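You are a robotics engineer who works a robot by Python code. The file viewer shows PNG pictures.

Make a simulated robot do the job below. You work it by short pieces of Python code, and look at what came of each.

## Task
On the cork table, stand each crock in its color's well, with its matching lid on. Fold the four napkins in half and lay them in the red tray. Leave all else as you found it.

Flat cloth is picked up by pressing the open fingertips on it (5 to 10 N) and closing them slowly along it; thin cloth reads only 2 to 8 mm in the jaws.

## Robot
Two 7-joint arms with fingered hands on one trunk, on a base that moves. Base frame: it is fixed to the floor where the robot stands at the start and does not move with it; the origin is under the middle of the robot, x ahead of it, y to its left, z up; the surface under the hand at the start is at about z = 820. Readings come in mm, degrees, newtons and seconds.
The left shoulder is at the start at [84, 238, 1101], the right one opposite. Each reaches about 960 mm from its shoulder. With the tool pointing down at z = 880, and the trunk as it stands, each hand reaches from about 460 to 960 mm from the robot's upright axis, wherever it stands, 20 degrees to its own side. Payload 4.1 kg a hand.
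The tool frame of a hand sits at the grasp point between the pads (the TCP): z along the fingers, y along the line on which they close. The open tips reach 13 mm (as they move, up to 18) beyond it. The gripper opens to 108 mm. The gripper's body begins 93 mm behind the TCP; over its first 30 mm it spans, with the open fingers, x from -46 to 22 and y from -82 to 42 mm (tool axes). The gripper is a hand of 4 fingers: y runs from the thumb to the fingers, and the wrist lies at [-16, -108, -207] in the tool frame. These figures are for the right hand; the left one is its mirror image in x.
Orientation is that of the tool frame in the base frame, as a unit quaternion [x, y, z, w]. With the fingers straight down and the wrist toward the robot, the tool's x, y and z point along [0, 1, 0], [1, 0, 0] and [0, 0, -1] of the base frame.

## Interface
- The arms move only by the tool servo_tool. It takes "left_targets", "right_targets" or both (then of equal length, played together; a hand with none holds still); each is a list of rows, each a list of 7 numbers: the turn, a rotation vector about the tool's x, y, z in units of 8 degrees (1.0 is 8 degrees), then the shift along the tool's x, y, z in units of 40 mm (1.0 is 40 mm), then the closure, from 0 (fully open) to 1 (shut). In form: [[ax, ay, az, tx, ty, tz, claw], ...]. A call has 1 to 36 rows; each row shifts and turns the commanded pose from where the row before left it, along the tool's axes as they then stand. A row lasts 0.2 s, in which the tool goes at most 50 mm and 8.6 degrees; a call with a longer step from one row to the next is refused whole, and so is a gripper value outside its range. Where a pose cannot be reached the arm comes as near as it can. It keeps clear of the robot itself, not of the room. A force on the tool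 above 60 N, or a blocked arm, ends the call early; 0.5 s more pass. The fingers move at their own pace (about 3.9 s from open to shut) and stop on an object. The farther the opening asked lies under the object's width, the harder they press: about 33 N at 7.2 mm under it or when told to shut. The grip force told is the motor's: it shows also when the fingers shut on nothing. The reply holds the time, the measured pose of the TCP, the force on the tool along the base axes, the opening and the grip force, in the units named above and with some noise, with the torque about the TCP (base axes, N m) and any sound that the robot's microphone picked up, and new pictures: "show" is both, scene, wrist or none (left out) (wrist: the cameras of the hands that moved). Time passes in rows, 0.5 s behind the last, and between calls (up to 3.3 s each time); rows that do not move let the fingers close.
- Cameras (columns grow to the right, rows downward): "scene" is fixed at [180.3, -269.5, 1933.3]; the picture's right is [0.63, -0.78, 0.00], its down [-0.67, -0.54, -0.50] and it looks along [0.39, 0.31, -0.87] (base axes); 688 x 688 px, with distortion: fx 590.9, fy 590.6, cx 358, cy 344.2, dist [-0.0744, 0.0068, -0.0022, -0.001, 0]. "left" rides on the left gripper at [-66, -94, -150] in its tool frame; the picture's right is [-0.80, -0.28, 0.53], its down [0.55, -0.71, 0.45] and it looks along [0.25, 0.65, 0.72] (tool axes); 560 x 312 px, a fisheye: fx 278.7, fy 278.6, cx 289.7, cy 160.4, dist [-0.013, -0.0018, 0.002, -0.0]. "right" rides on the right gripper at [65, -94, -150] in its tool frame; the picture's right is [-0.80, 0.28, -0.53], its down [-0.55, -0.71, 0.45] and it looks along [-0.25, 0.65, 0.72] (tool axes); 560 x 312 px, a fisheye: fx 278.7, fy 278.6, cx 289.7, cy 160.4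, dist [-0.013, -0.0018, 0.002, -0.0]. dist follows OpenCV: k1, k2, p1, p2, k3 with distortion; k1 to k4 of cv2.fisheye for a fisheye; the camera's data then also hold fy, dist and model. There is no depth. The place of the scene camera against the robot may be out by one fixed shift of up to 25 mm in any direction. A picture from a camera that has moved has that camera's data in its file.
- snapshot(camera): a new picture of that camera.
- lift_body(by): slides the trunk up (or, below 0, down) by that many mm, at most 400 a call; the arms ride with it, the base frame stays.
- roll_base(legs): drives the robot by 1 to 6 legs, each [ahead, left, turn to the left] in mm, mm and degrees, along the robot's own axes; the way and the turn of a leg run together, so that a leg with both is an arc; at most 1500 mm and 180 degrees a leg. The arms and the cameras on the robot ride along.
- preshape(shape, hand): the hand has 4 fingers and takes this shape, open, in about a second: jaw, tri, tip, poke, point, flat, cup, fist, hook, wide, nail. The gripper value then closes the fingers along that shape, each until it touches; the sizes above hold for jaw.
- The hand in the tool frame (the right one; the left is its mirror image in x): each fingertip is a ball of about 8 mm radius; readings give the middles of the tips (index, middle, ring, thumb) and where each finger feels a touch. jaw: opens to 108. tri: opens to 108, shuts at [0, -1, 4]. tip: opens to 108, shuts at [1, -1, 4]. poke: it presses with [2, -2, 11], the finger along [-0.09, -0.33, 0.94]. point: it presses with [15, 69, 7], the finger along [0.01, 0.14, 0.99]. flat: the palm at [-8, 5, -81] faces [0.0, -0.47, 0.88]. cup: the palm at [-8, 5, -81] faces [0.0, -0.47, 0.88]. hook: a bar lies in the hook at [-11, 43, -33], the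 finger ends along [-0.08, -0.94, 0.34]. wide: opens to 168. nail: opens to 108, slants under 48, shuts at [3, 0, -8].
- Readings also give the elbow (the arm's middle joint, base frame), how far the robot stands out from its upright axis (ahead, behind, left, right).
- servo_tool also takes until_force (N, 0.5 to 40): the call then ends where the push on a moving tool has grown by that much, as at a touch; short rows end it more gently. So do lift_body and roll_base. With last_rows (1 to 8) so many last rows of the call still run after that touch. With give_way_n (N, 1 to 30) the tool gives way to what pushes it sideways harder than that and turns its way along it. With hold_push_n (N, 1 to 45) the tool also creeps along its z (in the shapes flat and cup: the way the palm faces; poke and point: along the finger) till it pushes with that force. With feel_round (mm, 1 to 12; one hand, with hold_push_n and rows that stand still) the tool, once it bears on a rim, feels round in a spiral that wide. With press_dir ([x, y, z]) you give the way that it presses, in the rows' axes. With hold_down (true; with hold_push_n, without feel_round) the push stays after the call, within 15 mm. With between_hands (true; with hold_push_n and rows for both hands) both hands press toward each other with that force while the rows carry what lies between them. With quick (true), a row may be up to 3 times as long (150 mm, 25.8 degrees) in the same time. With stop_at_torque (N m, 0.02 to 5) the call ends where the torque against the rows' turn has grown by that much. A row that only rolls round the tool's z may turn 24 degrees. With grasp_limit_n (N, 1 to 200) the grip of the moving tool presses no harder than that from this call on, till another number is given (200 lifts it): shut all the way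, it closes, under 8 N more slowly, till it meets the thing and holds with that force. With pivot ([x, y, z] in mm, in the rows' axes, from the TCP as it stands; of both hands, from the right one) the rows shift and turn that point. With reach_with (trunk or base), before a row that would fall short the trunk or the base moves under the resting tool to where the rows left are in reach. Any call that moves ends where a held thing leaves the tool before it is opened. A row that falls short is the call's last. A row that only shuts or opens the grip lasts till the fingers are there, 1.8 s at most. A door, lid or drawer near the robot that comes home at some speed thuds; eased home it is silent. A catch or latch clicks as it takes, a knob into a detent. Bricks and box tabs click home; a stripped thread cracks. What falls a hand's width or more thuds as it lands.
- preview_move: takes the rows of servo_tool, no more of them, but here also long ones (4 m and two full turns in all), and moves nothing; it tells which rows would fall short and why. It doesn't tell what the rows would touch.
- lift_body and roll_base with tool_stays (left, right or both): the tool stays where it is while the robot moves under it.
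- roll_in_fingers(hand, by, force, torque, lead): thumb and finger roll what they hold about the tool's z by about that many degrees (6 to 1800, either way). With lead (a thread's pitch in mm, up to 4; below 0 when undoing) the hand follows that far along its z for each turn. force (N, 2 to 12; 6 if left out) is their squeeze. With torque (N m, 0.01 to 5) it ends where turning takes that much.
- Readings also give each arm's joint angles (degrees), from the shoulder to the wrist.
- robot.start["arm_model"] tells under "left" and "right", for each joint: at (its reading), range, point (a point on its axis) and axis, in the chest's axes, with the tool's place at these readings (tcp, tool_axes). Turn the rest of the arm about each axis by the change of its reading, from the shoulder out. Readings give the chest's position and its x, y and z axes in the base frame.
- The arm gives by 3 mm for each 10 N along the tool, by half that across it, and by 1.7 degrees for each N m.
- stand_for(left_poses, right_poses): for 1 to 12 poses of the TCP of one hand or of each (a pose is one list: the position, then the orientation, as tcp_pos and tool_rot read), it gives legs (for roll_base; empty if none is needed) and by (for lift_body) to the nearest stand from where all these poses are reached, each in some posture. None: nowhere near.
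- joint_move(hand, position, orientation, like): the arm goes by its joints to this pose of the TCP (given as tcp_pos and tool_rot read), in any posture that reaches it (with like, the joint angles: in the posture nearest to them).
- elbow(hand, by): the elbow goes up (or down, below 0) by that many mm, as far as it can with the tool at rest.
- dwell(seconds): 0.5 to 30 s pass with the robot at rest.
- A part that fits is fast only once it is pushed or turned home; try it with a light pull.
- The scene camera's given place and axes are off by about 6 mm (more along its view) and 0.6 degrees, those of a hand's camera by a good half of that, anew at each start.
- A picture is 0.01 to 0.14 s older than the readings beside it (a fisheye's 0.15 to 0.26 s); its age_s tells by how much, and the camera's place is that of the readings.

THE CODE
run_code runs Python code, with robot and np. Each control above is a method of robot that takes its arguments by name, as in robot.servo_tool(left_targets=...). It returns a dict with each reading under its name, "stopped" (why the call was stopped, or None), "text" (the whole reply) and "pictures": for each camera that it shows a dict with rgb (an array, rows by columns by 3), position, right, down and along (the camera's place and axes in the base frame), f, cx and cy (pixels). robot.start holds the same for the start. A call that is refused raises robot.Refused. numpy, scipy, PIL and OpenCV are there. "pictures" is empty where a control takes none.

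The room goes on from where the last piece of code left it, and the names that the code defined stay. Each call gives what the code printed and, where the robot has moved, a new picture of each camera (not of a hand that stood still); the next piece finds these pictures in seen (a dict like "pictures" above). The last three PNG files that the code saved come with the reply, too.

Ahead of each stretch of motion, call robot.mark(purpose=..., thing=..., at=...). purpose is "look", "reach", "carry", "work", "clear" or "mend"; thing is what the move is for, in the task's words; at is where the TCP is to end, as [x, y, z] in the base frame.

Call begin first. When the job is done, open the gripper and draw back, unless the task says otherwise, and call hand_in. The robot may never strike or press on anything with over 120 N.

Request:
begin()

```text
The code runs in /workdir/runs/start0.
time_s: 0.0
left_tcp_pos: [553.7, 385.6, 1064.0]
left_tool_rot: [0.707, 0.707, -0.001, 0.0]
left_ft_force: [0.0, 0.0, 0.0]
left_ft_torque: [0.0, 0.0, 0.0]
left_width: 107.5
left_grasp_force: 0.0
left_shape: jaw
left_fingertips: [[-8.4, 60.7, 3.9], [9.8, 62.0, 3.9], [28.2, 62.5, -0.1], [6.8, -61.2, 1.9]]
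left_joint angles: [40.1, 74.8, -4.3, 128.7, 73.7, -99.6, 49.3]
left_elbow: [241.0, 586.0, 1064.0]
right_tcp_pos: [552.7, -102.9, 1058.4]
right_tool_rot: [0.706, 0.708, -0.001, 0.001]
right_ft_force: [0.0, 0.0, 0.0]
right_ft_torque: [0.0, 0.0, 0.0]
right_width: 107.9
right_grasp_force: 0.0
right_shape: jaw
right_fingertips: [[8.8, 61.6, 4.6], [-9.4, 62.5, 4.3], [-27.8, 62.1, 0.1], [-7.4, -60.8, 2.0]]
right_joint angles: [88.8, 56.4, -51.8, 112.8, -107.7, 98.0, -109.0]
right_elbow: [404.0, -442.0, 1194.0]
trunk travel left (down, up): [-602.0, 338.0]
robot x, y, heading: [2.8, 2.1, -0.1]
stands out: [640.0, 290.0, 670.0, 520.0]
chest position: [4.1, 1.1, 1095.5]
chest axes: [[1.0, 0.0, -0.0038], [0.0, 1.0, -0.001], [0.0038, 0.001, 1.0]]
at 0 s; pictures: scene, right, left
```

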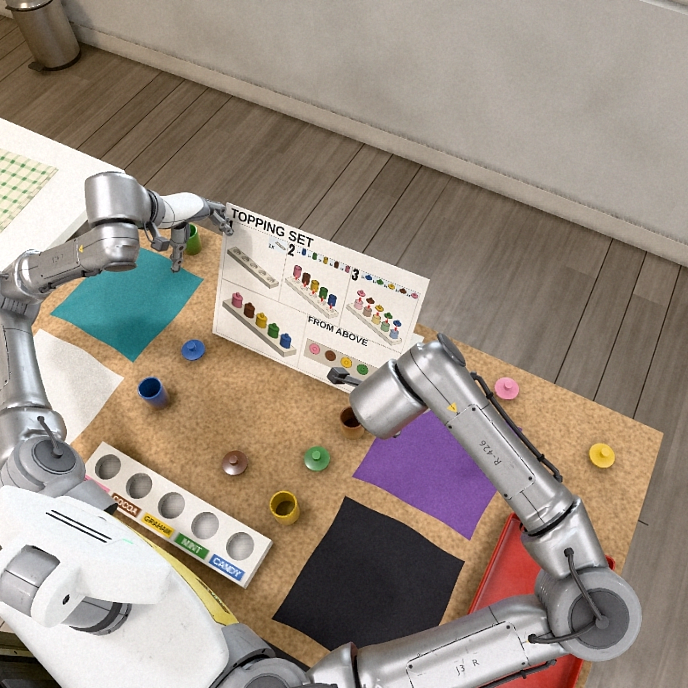

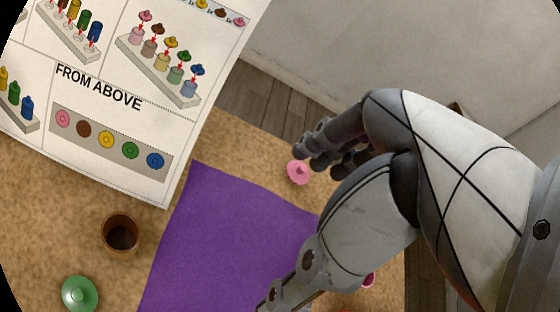

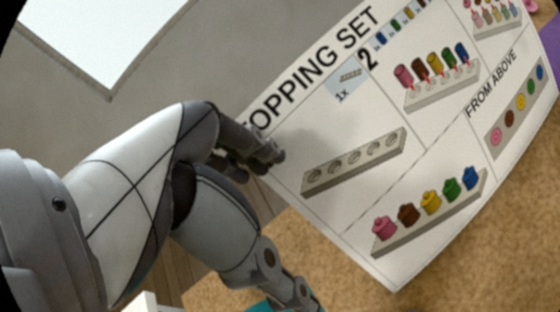

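```python
import numpy as np, cv2, json
from PIL import Image
st=robot.start
print(st.keys())
for k,v in st.items():
    if k not in ('pictures','text'): print(k, v)
for c,p in st['pictures'].items():
    print(c,{k:(v if k!='rgb' else v.shape) for k,v in p.items()})
im=st['pictures']['scene']['rgb']
Image.fromarray(im).resize((1376,1376),Image.LANCZOS).save('scene2.png')
Image.fromarray(im[180:460,180:460]).resize((1120,1120),Image.LANCZOS).save('card.png')
Image.fromarray(im[380:660,40:320]).resize((1120,1120),Image.LANCZOS).save('rack.png')
```

```text
dict_keys(['stopped', 'text', 'time_s', 'left_tcp_pos', 'left_tool_rot', 'left_ft_force', 'left_ft_torque', 'left_width', 'left_grasp_force', 'left_shape', 'left_fingertips', 'left_joint angles', 'left_elbow', 'right_tcp_pos', 'right_tool_rot', 'right_ft_force', 'right_ft_torque', 'right_width', 'right_grasp_force', 'right_shape', 'right_fingertips', 'right_joint angles', 'right_elbow', 'trunk travel left (down, up)', 'robot x, y, heading', 'stands out', 'chest position', 'chest axes', 'pictures', 'arm_model'])
stopped None
time_s 0.0
left_tcp_pos [553.7, 385.6, 1064.0]
left_tool_rot [0.707, 0.707, -0.001, 0.0]
left_ft_force [0.0, 0.0, 0.0]
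left_ft_torque [0.0, 0.0, 0.0]
left_width 107.5
left_grasp_force 0.0
left_shape jaw
left_fingertips [[-8.4, 60.7, 3.9], [9.8, 62.0, 3.9], [28.2, 62.5, -0.1], [6.8, -61.2, 1.9]]
left_joint angles [40.1, 74.8, -4.3, 128.7, 73.7, -99.6, 49.3]
left_elbow [241.0, 586.0, 1064.0]
right_tcp_pos [552.7, -102.9, 1058.4]
right_tool_rot [0.706, 0.708, -0.001, 0.001]
right_ft_force [0.0, 0.0, 0.0]
right_ft_torque [0.0, 0.0, 0.0]
right_width 107.9
right_grasp_force 0.0
right_shape jaw
right_fingertips [[8.8, 61.6, 4.6], [-9.4, 62.5, 4.3], [-27.8, 62.1, 0.1], [-7.4, -60.8, 2.0]]
right_joint angles [88.8, 56.4, -51.8, 112.8, -107.7, 98.0, -109.0]
right_elbow [404.0, -442.0, 1194.0]
trunk travel left (down, up) [-602.0, 338.0]
robot x, y, heading [2.8, 2.1, -0.1]
stands out [640.0, 290.0, 670.0, 520.0]
chest position [4.1, 1.1, 1095.5]
chest axes [[1.0, 0.0, -0.0038], [0.0, 1.0, -0.001], [0.0038, 0.001, 1.0]]
arm_model {'left': {'at': [40.06, 74.85, -4.32, 128.73, 73.67, -99.59, 49.29], 'range': [[-66.0, 170.0], [-23.0, 147.0], [-147.0, 147.0], [2.0, 144.0], [-164.0, 164.0], [-115.0, 115.0], [-172.0, 172.0]], 'point': [[65.9, 164.6, 0.7], [79.8, 236.7, 5.7], [119.4, 343.3, -10.3], [237.2, 585.3, -30.0], [304.8, 524.9, 32.7], [436.1, 399.5, 179.9], [469.5, 399.6, 136.2]], 'axis': [[0.0011, -0.9551, -0.2964], [0.763, -0.1908, 0.6176], [-0.3448, -0.9283, 0.1392], [0.4877, -0.3039, -0.8184], [-0.41, 0.7479, -0.5221], [-0.6025, -0.6518, -0.4606], [-0.6069, -0.0006, 0.7948]], 'slides': [False, False, False, False, False, False, False], 'tcp': [545.6, 383.5, -26.4], 'tool_axes': [[0.0, 1.0, 0.0008], [1.0, 0.0, 0.0064], [0.0064, 0.0008, -1.0]]}, 'right': {'at': [88.79, 56.43, -51.75, 112.84, -107.71, 97.99, -109.03], 'range': [[-66.0, 170.0], [-23.0, 147.0], [-147.0, 147.0], [2.0, 144.0], [-164.0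, 164.0], [-115.0, 115.0], [-172.0, 172.0]], 'point': [[65.9, -166.7, 0.4], [87.5, -234.0, 20.7], [176.4, -304.0, 40.7], [399.8, -443.3, 100.0], [446.2, -352.7, 142.2], [434.9, -121.3, 173.2], [468.4, -121.2, 129.5]], 'axis': [[-0.0011, -0.9556, 0.2946], [-0.0174, -0.2945, -0.9555], [0.7737, -0.6093, 0.1737], [-0.3784, -0.2245, 0.898], [0.168, 0.9374, 0.3051], [-0.752, 0.3219, -0.5752], [0.6079, 0.0012, -0.794]], 'slides': [False, False, False, False, False, False, False], 'tcp': [544.7, -105.0, -32.9], 'tool_axes': [[-0.0041, 1.0, -0.0017], [1.0, 0.0042, 0.0076], [0.0076, -0.0016, -1.0]]}}
scene {'position': array([ 180.3, -269.5, 1933.3]), 'right': array([ 0.628 , -0.7782,  0.    ]), 'down': array([-0.6745, -0.5443, -0.4987]), 'along': array([ 0.3881,  0.3132, -0.8668]), 'f': 590.9, 'cx': 358.0, 'cy': 344.2, 'fy': 590.6, 'dist': array([-0.0744,  0.0068, -0.0022, -0.001 ,  0.    ]), 'model': 'radial', 'age_s': 0.126, 'rgb': (688, 688, 3)}
right {'position': array([ 459. ,  -37.5, 1207.5]), 'right': array([ 0.2853, -0.7952,  0.5349]), 'down': array([-0.7041, -0.5526, -0.446 ]), 'along': array([ 0.6503, -0.2493, -0.7176]), 'f': 278.7, 'cx': 289.7, 'cy': 160.4, 'fy': 278.6, 'dist': array([-0.013 , -0.0018,  0.002 , -0.    ]), 'model': 'fisheye', 'age_s': 0.212, 'rgb': (312, 560, 3)}
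left {'position': array([ 460.5,  320.1, 1215.3]), 'right': array([-0.2847, -0.798 , -0.5312]), 'down': array([-0.7055,  0.5497, -0.4474]), 'along': array([ 0.6489,  0.2474, -0.7195]), 'f': 278.7, 'cx': 289.7, 'cy': 160.4, 'fy': 278.6, 'dist': array([-0.013 , -0.0018,  0.002 , -0.    ]), 'model': 'fisheye', 'age_s': 0.199, 'rgb': (312, 560, 3)}
at 0 s; pictures: scene2.png, card.png, rack.png
```

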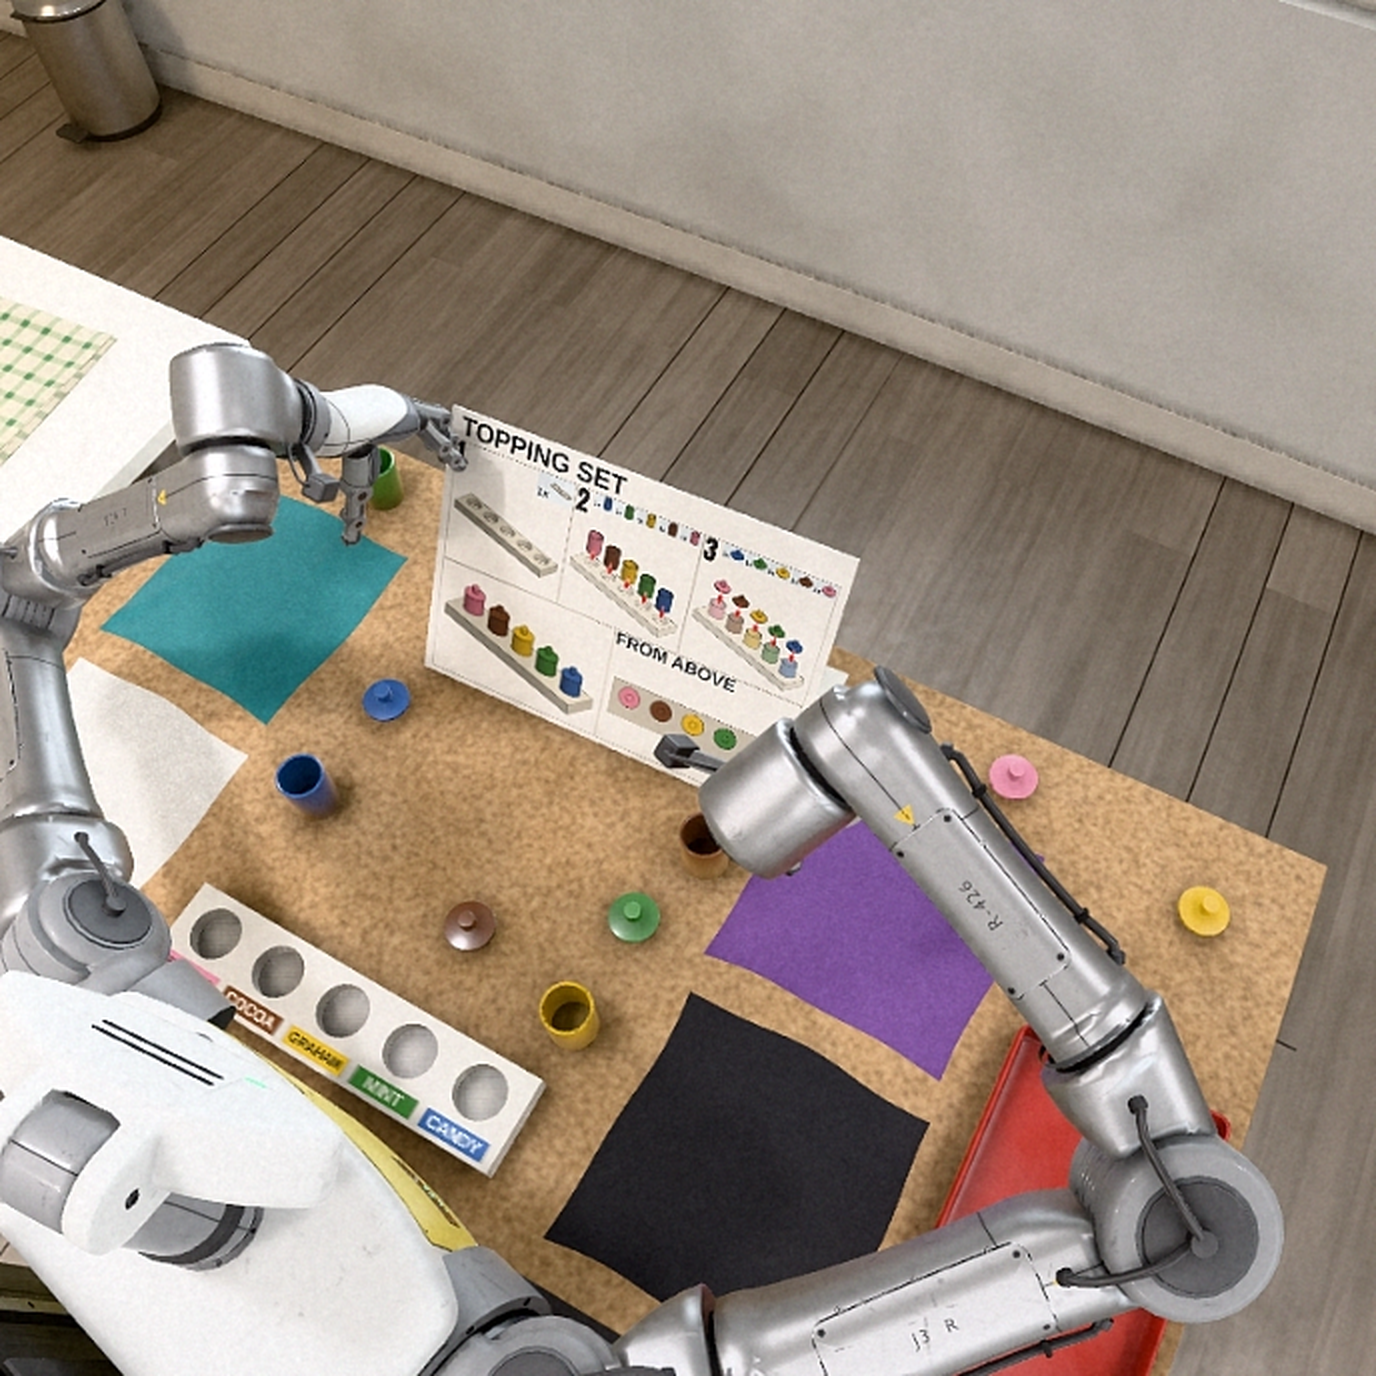

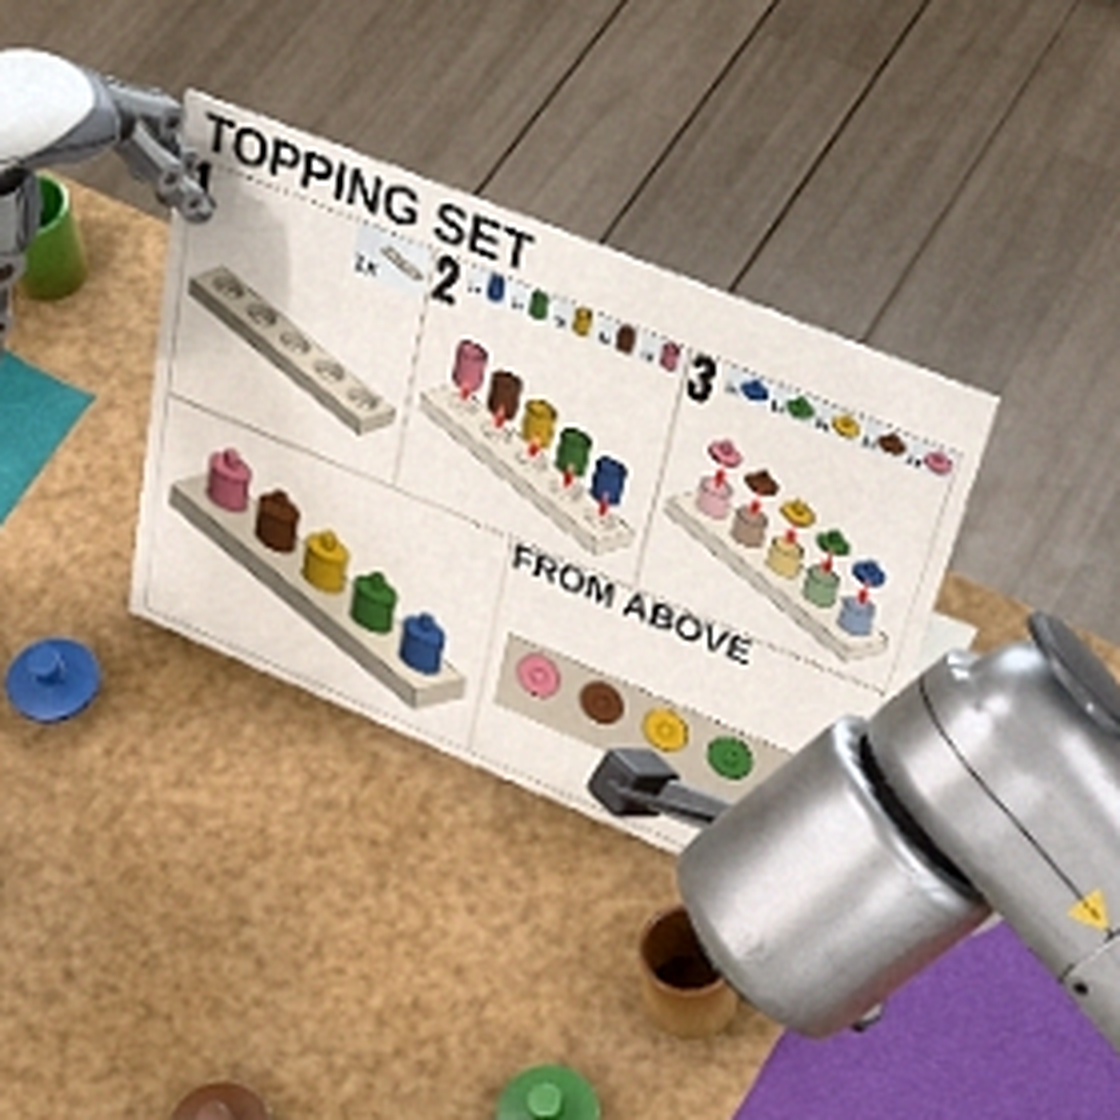

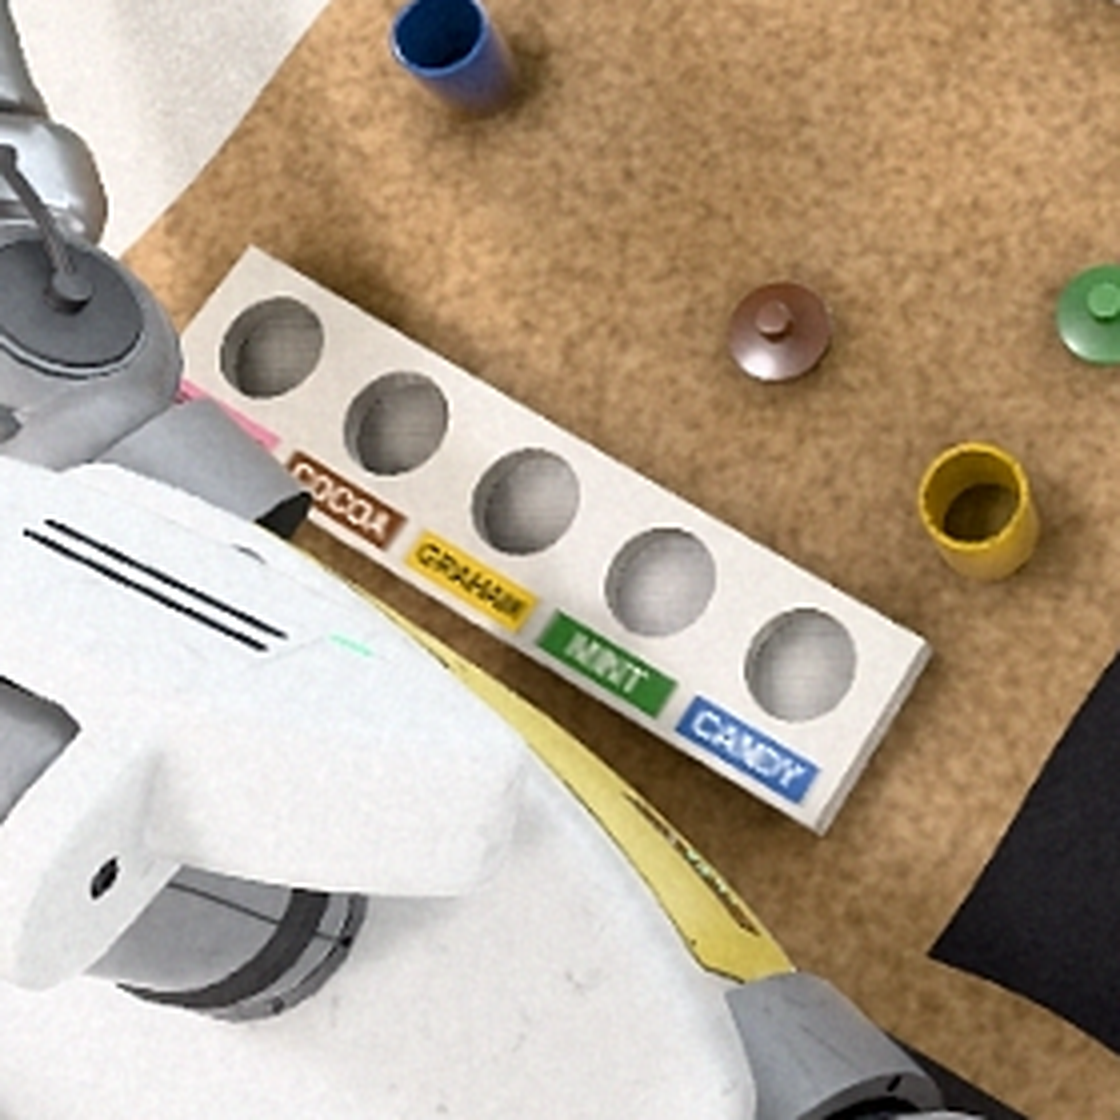

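```python
from scipy.spatial.transform import Rotation as Rot
from PIL import ImageDraw
def camR(p): return np.array([p['right'],p['down'],p['along']],float)
def proj(p,P):
    P=np.asarray(P,float); sh=P.shape[:-1]; P=P.reshape(-1,3)
    c=(P-p['position'])@camR(p).T
    d=p['dist']
    if p['model']=='fisheye':
        r=np.hypot(c[:,0],c[:,1]); th=np.arctan2(r,c[:,2])
        thd=th*(1+d[0]*th**2+d[1]*th**4+d[2]*th**6+d[3]*th**8)
        s=thd/np.maximum(r,1e-9); x=c[:,0]*s; y=c[:,1]*s
    else:
        x0=c[:,0]/c[:,2]; y0=c[:,1]/c[:,2]; r2=x0**2+y0**2
        k=1+d[0]*r2+d[1]*r2**2+d[4]*r2**3
        x=x0*k+2*d[2]*x0*y0+d[3]*(r2+2*x0**2); y=y0*k+d[2]*(r2+2*y0**2)+2*d[3]*x0*y0
    return np.stack([p['f']*x+p['cx'],p['fy']*y+p['cy']],-1).reshape(sh+(2,))
def ray(p,uv):
    uv=np.asarray(uv,float).reshape(-1,2)
    K=np.array([[p['f'],0,p['cx']],[0,p['fy'],p['cy']],[0,0,1]])
    d=np.array(p['dist'],float)
    if p['model']=='fisheye':
        x=(uv[:,0]-p['cx'])/p['f']; y=(uv[:,1]-p['cy'])/p['fy']; thd=np.hypot(x,y); th=thd.copy()
        for _ in range(20): th=thd/(1+d[0]*th**2+d[1]*th**4+d[2]*th**6+d[3]*th**8)
        s=np.sin(th)/np.maximum(thd,1e-9); c=np.stack([x*s,y*s,np.cos(th)],-1)
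    else:
        n=cv2.undistortPointsIter(uv.reshape(-1,1,2),K,d,None,None,(cv2.TERM_CRITERIA_COUNT|cv2.TERM_CRITERIA_EPS,50,1e-9)).reshape(-1,2)
        c=np.c_[n,np.ones(len(n))]; c/=np.linalg.norm(c,axis=1)[:,None]
    return c@camR(p)
def hit(p,uv,z):
    r=ray(p,uv); t=(z-p['position'][2])/r[:,2]
    o=p['position']+r*t[:,None]
    return o[0] if np.asarray(uv).ndim==1 else o
def tri(obs):
    A=np.zeros((3,3));b=np.zeros(3)
    for p,uv in obs:
        r=ray(p,uv)[0]; M=np.eye(3)-np.outer(r,r); A+=M; b+=M@p['position']
    X=np.linalg.solve(A,b)
    return X,[np.round(proj(p,X)-np.array(uv),1) for p,uv in obs]
def ortho(p,z,xr,yr,s=1.0,grid=50,name=None,marks=None):
    # picture up = +x, picture left = +y
    xs=np.arange(xr[1],xr[0],-1/s); ys=np.arange(yr[1],yr[0],-1/s)
    X,Y=np.meshgrid(xs,ys,indexing='ij')
    uv=proj(p,np.stack([X,Y,np.full_like(X,z)],-1)).astype(np.float32)
    o=cv2.remap(np.ascontiguousarray(p['rgb']),uv[...,0],uv[...,1],cv2.INTER_CUBIC)
    if name:
        I=Image.fromarray(o); D=ImageDraw.Draw(I,'RGBA')
        if grid:
            for x in range(int(np.ceil(xr[0]/grid)*grid),int(xr[1])+1,grid):
                v=(xr[1]-x)*s; D.line([(0,v),(o.shape[1],v)],fill=(255,255,255,70)); D.text((2,v),str(x),fill=(0,255,255,255))
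            for y in range(int(np.ceil(yr[0]/grid)*grid),int(yr[1])+1,grid):
                u=(yr[1]-y)*s; D.line([(u,0),(u,o.shape[0])],fill=(255,255,255,70)); D.text((u+2,2),str(y),fill=(0,255,255,255))
        for m in (marks or []):
            u=(yr[1]-m[1])*s; v=(xr[1]-m[0])*s; r=(m[2] if len(m)>2 else 1.5)*s
            D.ellipse([u-r,v-r,u+r,v+r],outline=(255,0,0,255))
        I.save(name)
    return o
def crop(p,box,k,name,pts=None):
    im=p['rgb']; x0,y0,x1,y1=box
    I=Image.fromarray(im).crop(box).resize(((x1-x0)*k,(y1-y0)*k),Image.BICUBIC); D=ImageDraw.Draw(I,'RGBA')
    step=10 if (x1-x0)<=160 else (20 if (x1-x0)<=320 else 50)
    for x in range(int(np.ceil(x0/step)*step),x1,step):
        u=(x-x0+0.5)*k; D.line([(u,0),(u,8)],fill=(0,255,255,255)); D.text((u+2,8),str(x),fill=(0,255,255,255))
    for y in range(int(np.ceil(y0/step)*step),y1,step):
        v=(y-y0+0.5)*k; D.line([(0,v),(8,v)],fill=(0,255,255,255)); D.text((9,v-4),str(y),fill=(0,255,255,255))
    if pts is not None:
        for q in np.asarray(pts).reshape(-1,2):
            u=(q[0]-x0+0.5)*k; v=(q[1]-y0+0.5)*k; D.ellipse([u-1.2,v-1.2,u+1.2,v+1.2],fill=(255,0,0,255))
    I.save(name)
S0=st['pictures']['scene']; R0=st['pictures']['right']; L0=st['pictures']['left']
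ortho(S0,820,(50,950),(-800,900),0.9,100,'o.png')
ortho(R0,820,(350,950),(-600,200),1.5,50,'o2.png')
crop(R0,(0,0,560,312),3,'r.png')
```

```text
at 0 s; pictures: o.png, o2.png, r.png
```

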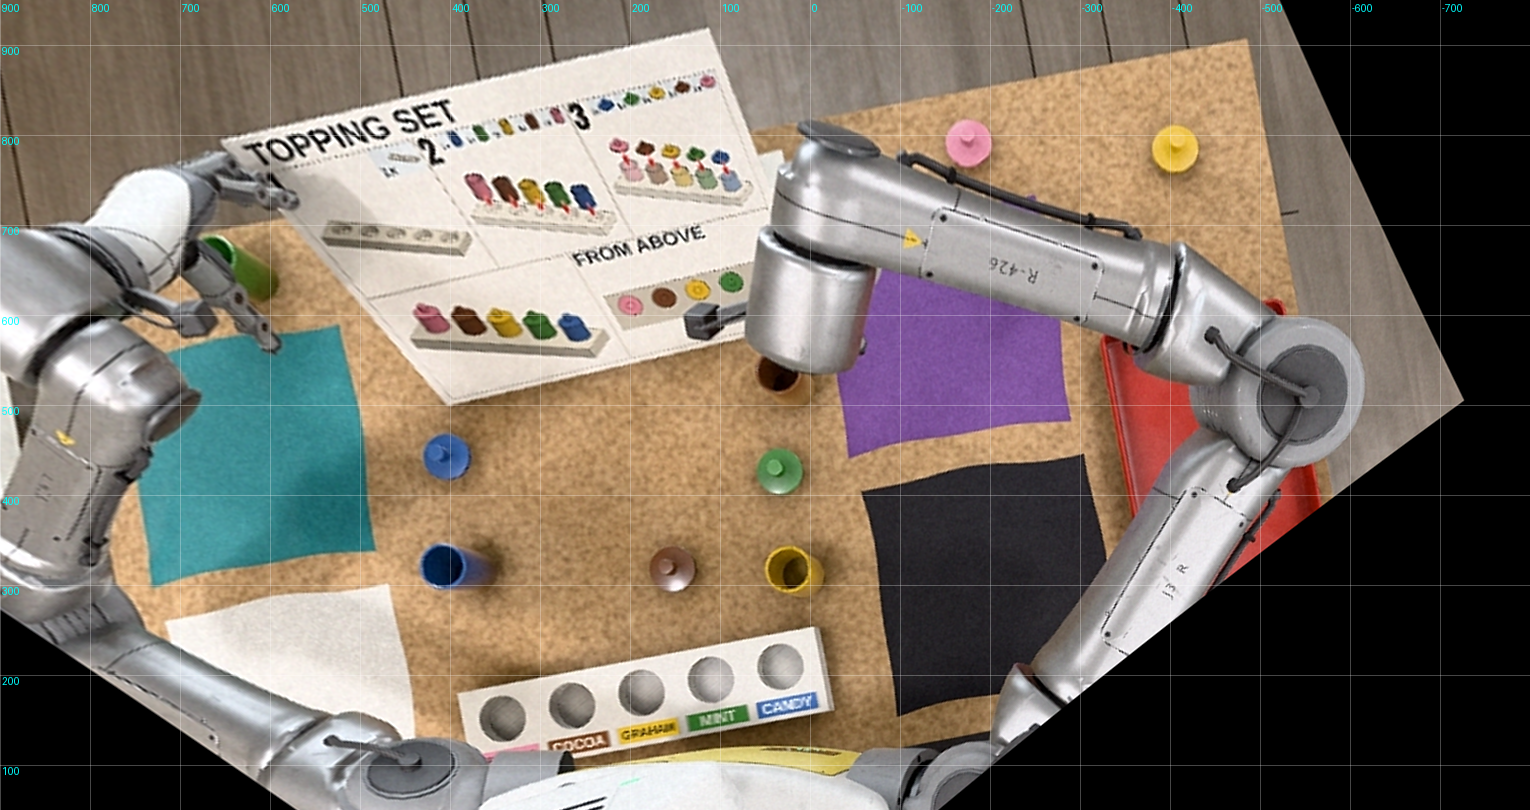

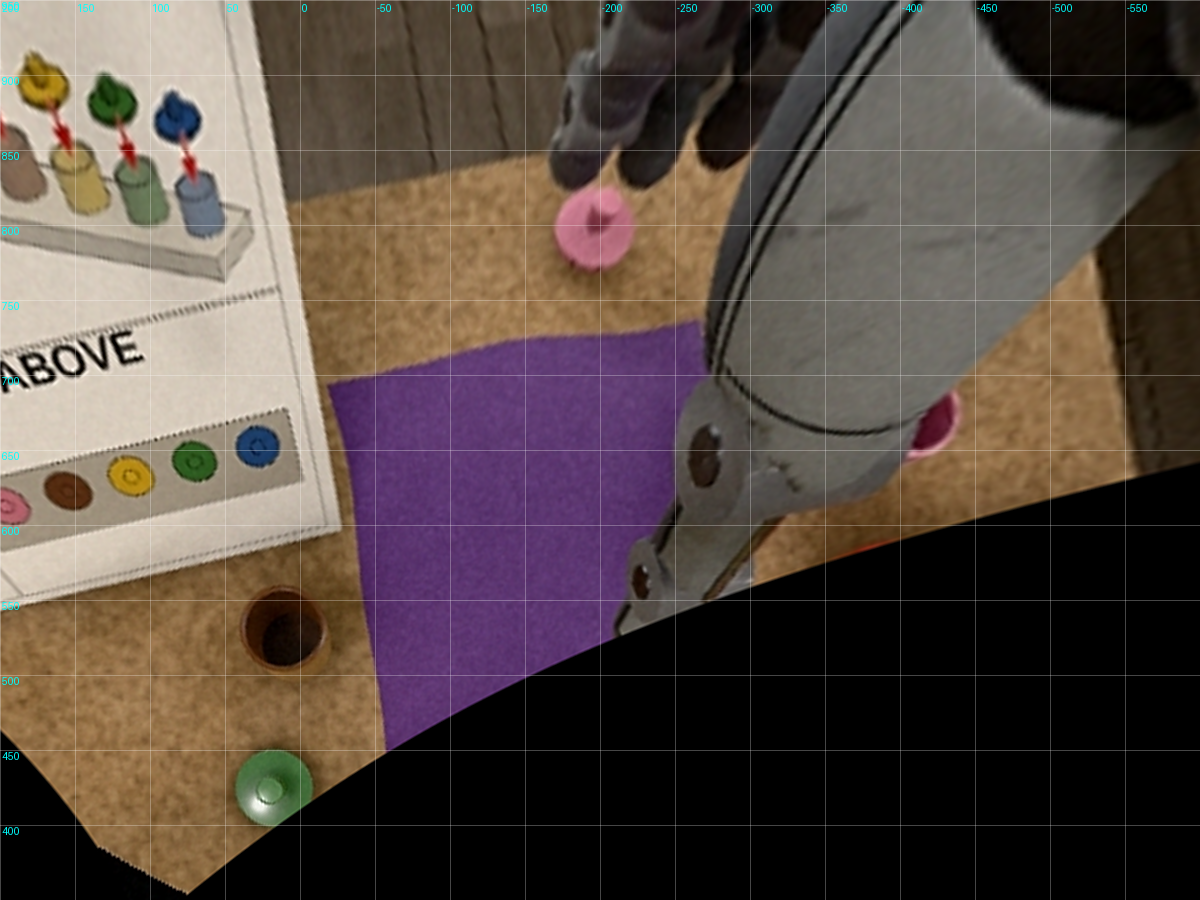

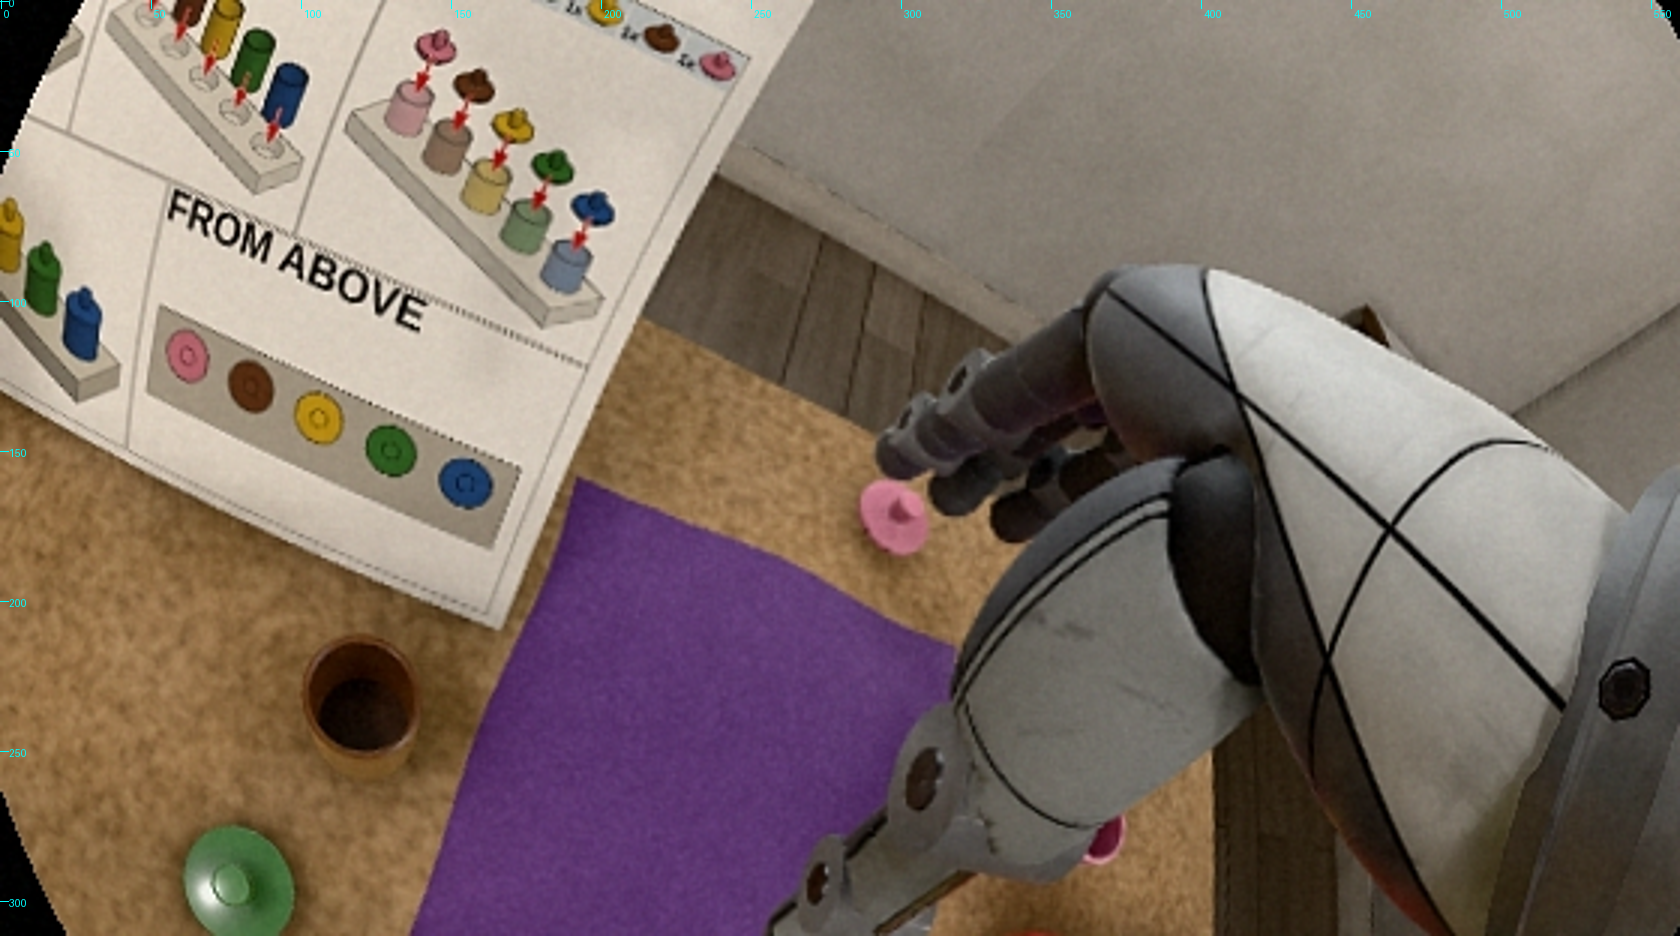

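```python
I0=np.zeros(7)
r=robot.preview_move(right_targets=[[0,0,2,-5,2,2,0]])
print(r)
r=robot.stand_for(right_poses=[[640,-350,880,0.707,0.707,0,0]],left_poses=[[635,610,880,0.707,0.707,0,0]])
print(r)
sn=robot.snapshot(camera='scene'); print(sn.keys(), sn.get('text'))
crop(L0,(200,0,560,312),4,'l.png')
crop(S0,(130,190,250,420),6,'a.png')
crop(S0,(210,380,380,550),7,'b.png')
```

```text
{'stopped': None, 'text': 'every row is in reach\nright fingertips at the last pose, as now bent (base frame): [[694.0, -312.0, 976.0], [689.0, -330.0, 976.0], [684.0, -348.0, 980.0], [572.0, -294.0, 978.0]]', 'every row is in reach': '', 'right fingertips at the last pose, as now bent (base frame)': [[694.0, -312.0, 976.0], [689.0, -330.0, 976.0], [684.0, -348.0, 980.0], [572.0, -294.0, 978.0]], 'pictures': {}}
{'stopped': None, 'text': 'legs: []\nby: 0.0', 'legs': [], 'by': 0.0, 'pictures': {}}
dict_keys(['stopped', 'text', 'taken', 'pictures']) taken
at 0 s; pictures: scene, l.png, a.png, b.png
```

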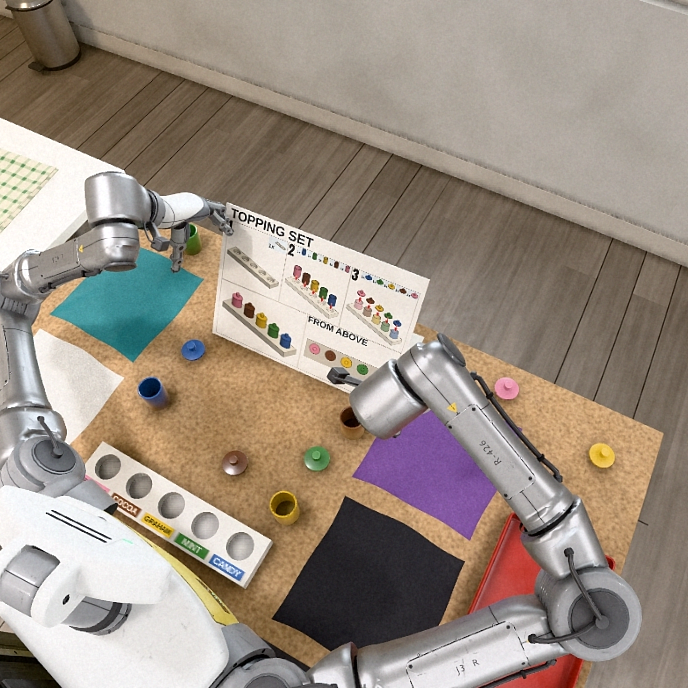

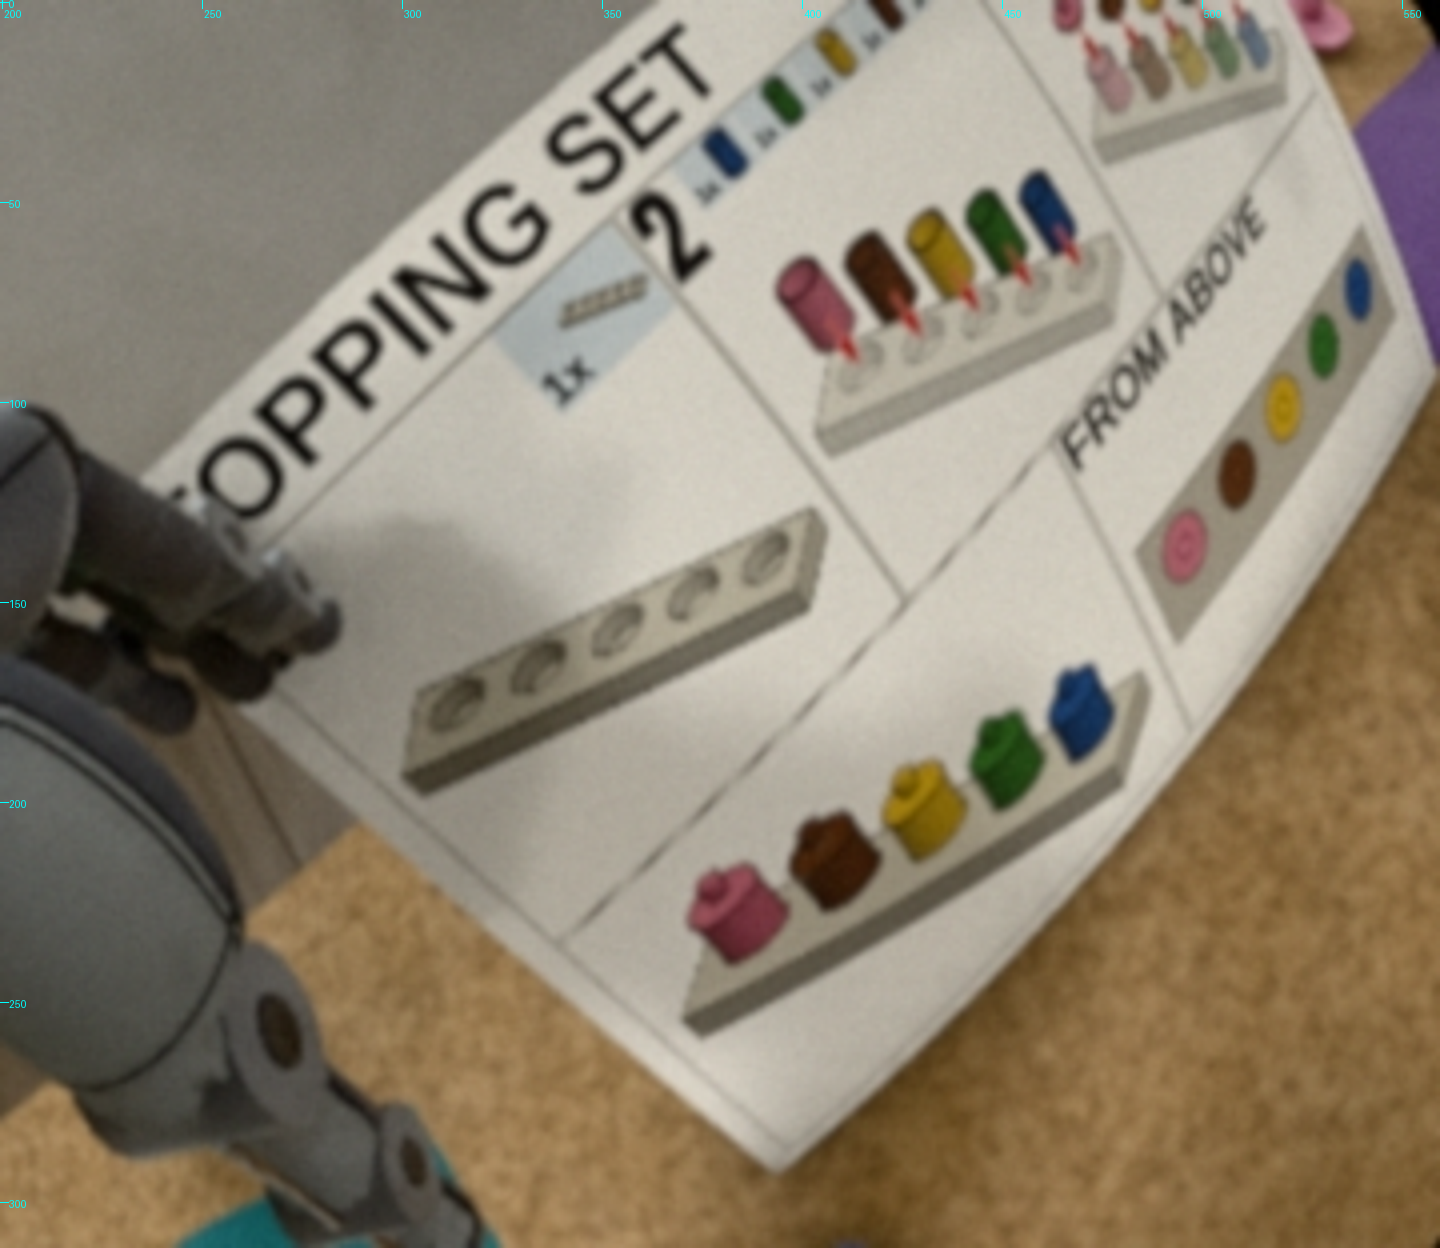

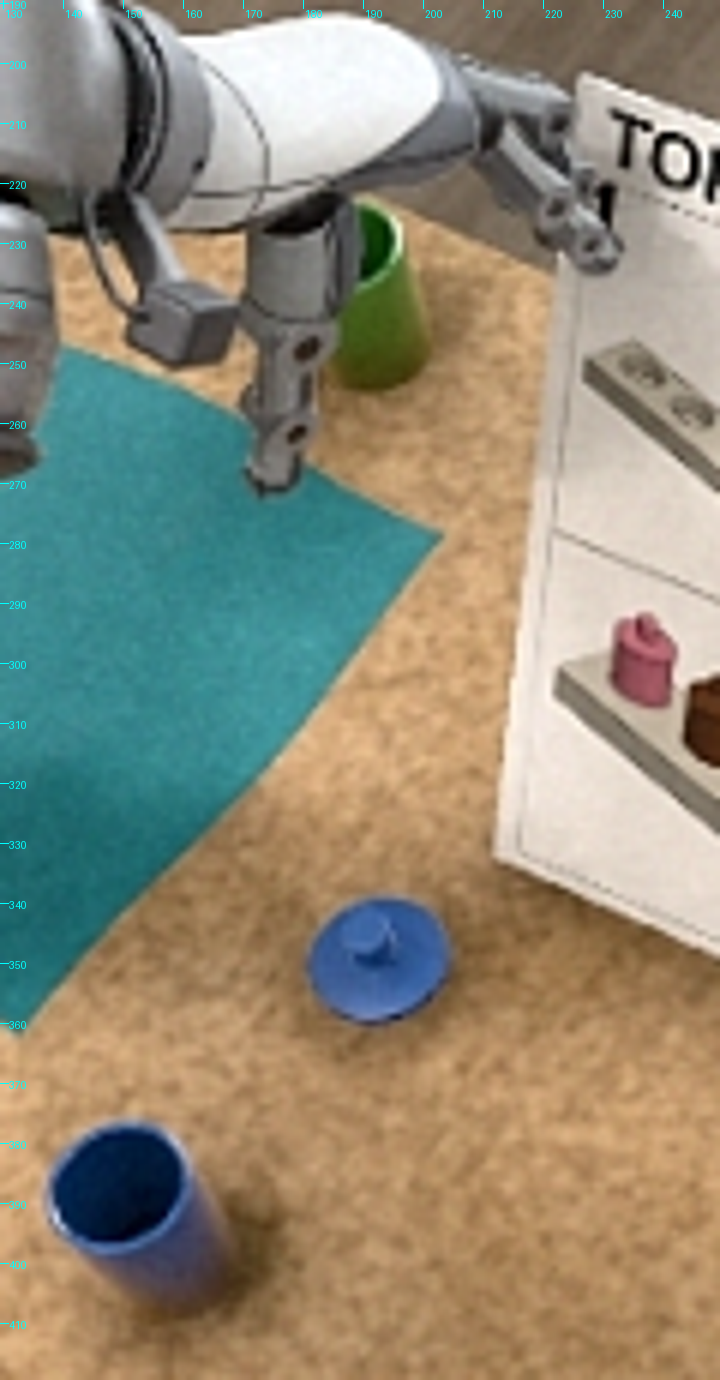

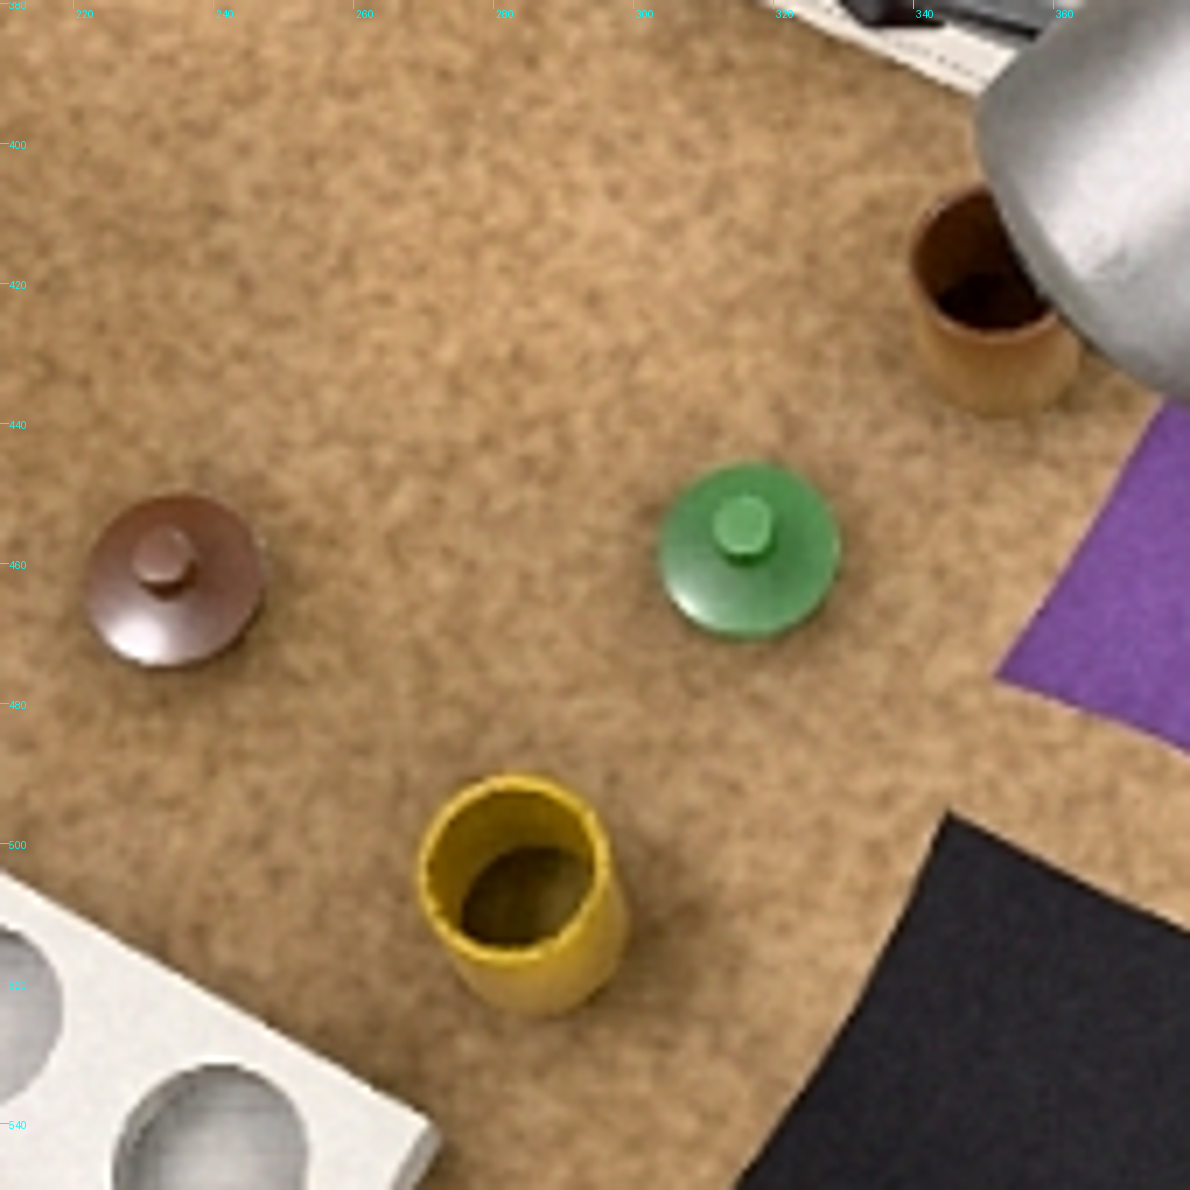

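```python
from scipy.optimize import least_squares
def avgsnap(cam,n=4):
    ps=[robot.snapshot(camera=cam)['pictures'][cam] for _ in range(n)]
    p=dict(ps[-1]); p['rgb']=np.clip(np.mean([q['rgb'].astype(float) for q in ps],0)+0.5,0,255).astype(np.uint8)
    for k in ('position','right','down','along'): p[k]=np.mean([q[k] for q in ps],0)
    p['cam']=cam
    return p
CAL={'scene':np.zeros(6),'right':np.zeros(6),'left':np.zeros(6)}
def cor(p,c=None):
    c=CAL[p['cam']] if c is None else c
    R=camR(p).T; U,_,Vt=np.linalg.svd(R); R=U@Vt
    q=dict(p); q['position']=p['position']+R@c[:3]
    R2=R@Rot.from_rotvec(np.radians(c[3:6])).as_matrix()
    q['right'],q['down'],q['along']=R2.T
    return q
V={}
V['S0']=avgsnap('scene'); V['R0']=avgsnap('right'); V['L0']=avgsnap('left')
print(V['R0']['position'],R0['position'],V['S0']['position'])
man=[{'S0':(314.3,348.5),'R0':(62,118),'L0':(495.5,136)},
{'S0':(330,355.3),'R0':(83,128),'L0':(508.5,118)},
{'S0':(346,362),'R0':(106,138.7),'L0':(520,101)},
{'S0':(362,369),'R0':(130,149.7),'L0':(530,85.5)},
{'R0':(155,160.5),'L0':(539,72)},
{'S0':(212,332.7),'L0':(393.5,292.5)},
{'R0':(166.5,209),'L0':(558,92)},
{'S0':(315.7,454.3),'R0':(77,294.5)},
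{'S0':(350.5,417.5),'R0':(120,230.5)},
{'S0':(284.5,299.5),'L0':(425.5,150.5)}]
for m in man:
    print(tri([(cor(V[k]),uv) for k,uv in m.items()]))
crop(V['S0'],(470,360,630,480),8,'a.png')
```

```text
[ 459.   -37.5 1207.5] [ 459.   -37.5 1207.5] [ 180.3 -269.5 1933.3]
(array([588.6063055 , 165.35629612, 884.52420152]), [array([3.5, 1. ]), array([-2.7, -3.6]), array([0.9, 2.8])])
(array([596.73008971, 130.42844127, 884.61883897]), [array([3.4, 0.9]), array([-3.1, -3.6]), array([1.1, 2.4])])
(array([604.96155177,  95.07762026, 884.96907551]), [array([3.5, 1. ]), array([-3.6, -3.8]), array([1.3, 2. ])])
(array([612.74013391,  59.9489015 , 885.37989424]), [array([3.6, 1. ]), array([-4.1, -4. ]), array([1.6, 1.7])])
(array([625.76098888,  18.58780914, 877.05192719]), [array([ 0.6, -0.9]), array([0.5, 0.8])])
(array([499.25449219, 386.94616476, 840.98312897]), [array([ 2.7, -1.4]), array([0.3, 4.8])])
(array([601.10716233, -27.21033609, 817.80050819]), [array([ 0.8, -1.3]), array([0.8, 1. ])])
(array([424.5187593 ,  20.92228628, 862.93570258]), [array([3.9, 1.3]), array([-6.3, -1.6])])
(array([507.62672832,   3.66304375, 923.63222236]), [array([ 3.7, -0.7]), array([-6.3,  1.7])])
(array([606.49895111, 266.15873871, 947.4022742 ]), [array([-0.7,  1.3]), array([-1.7, -2. ])])
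at 0 s; pictures: a.png
```

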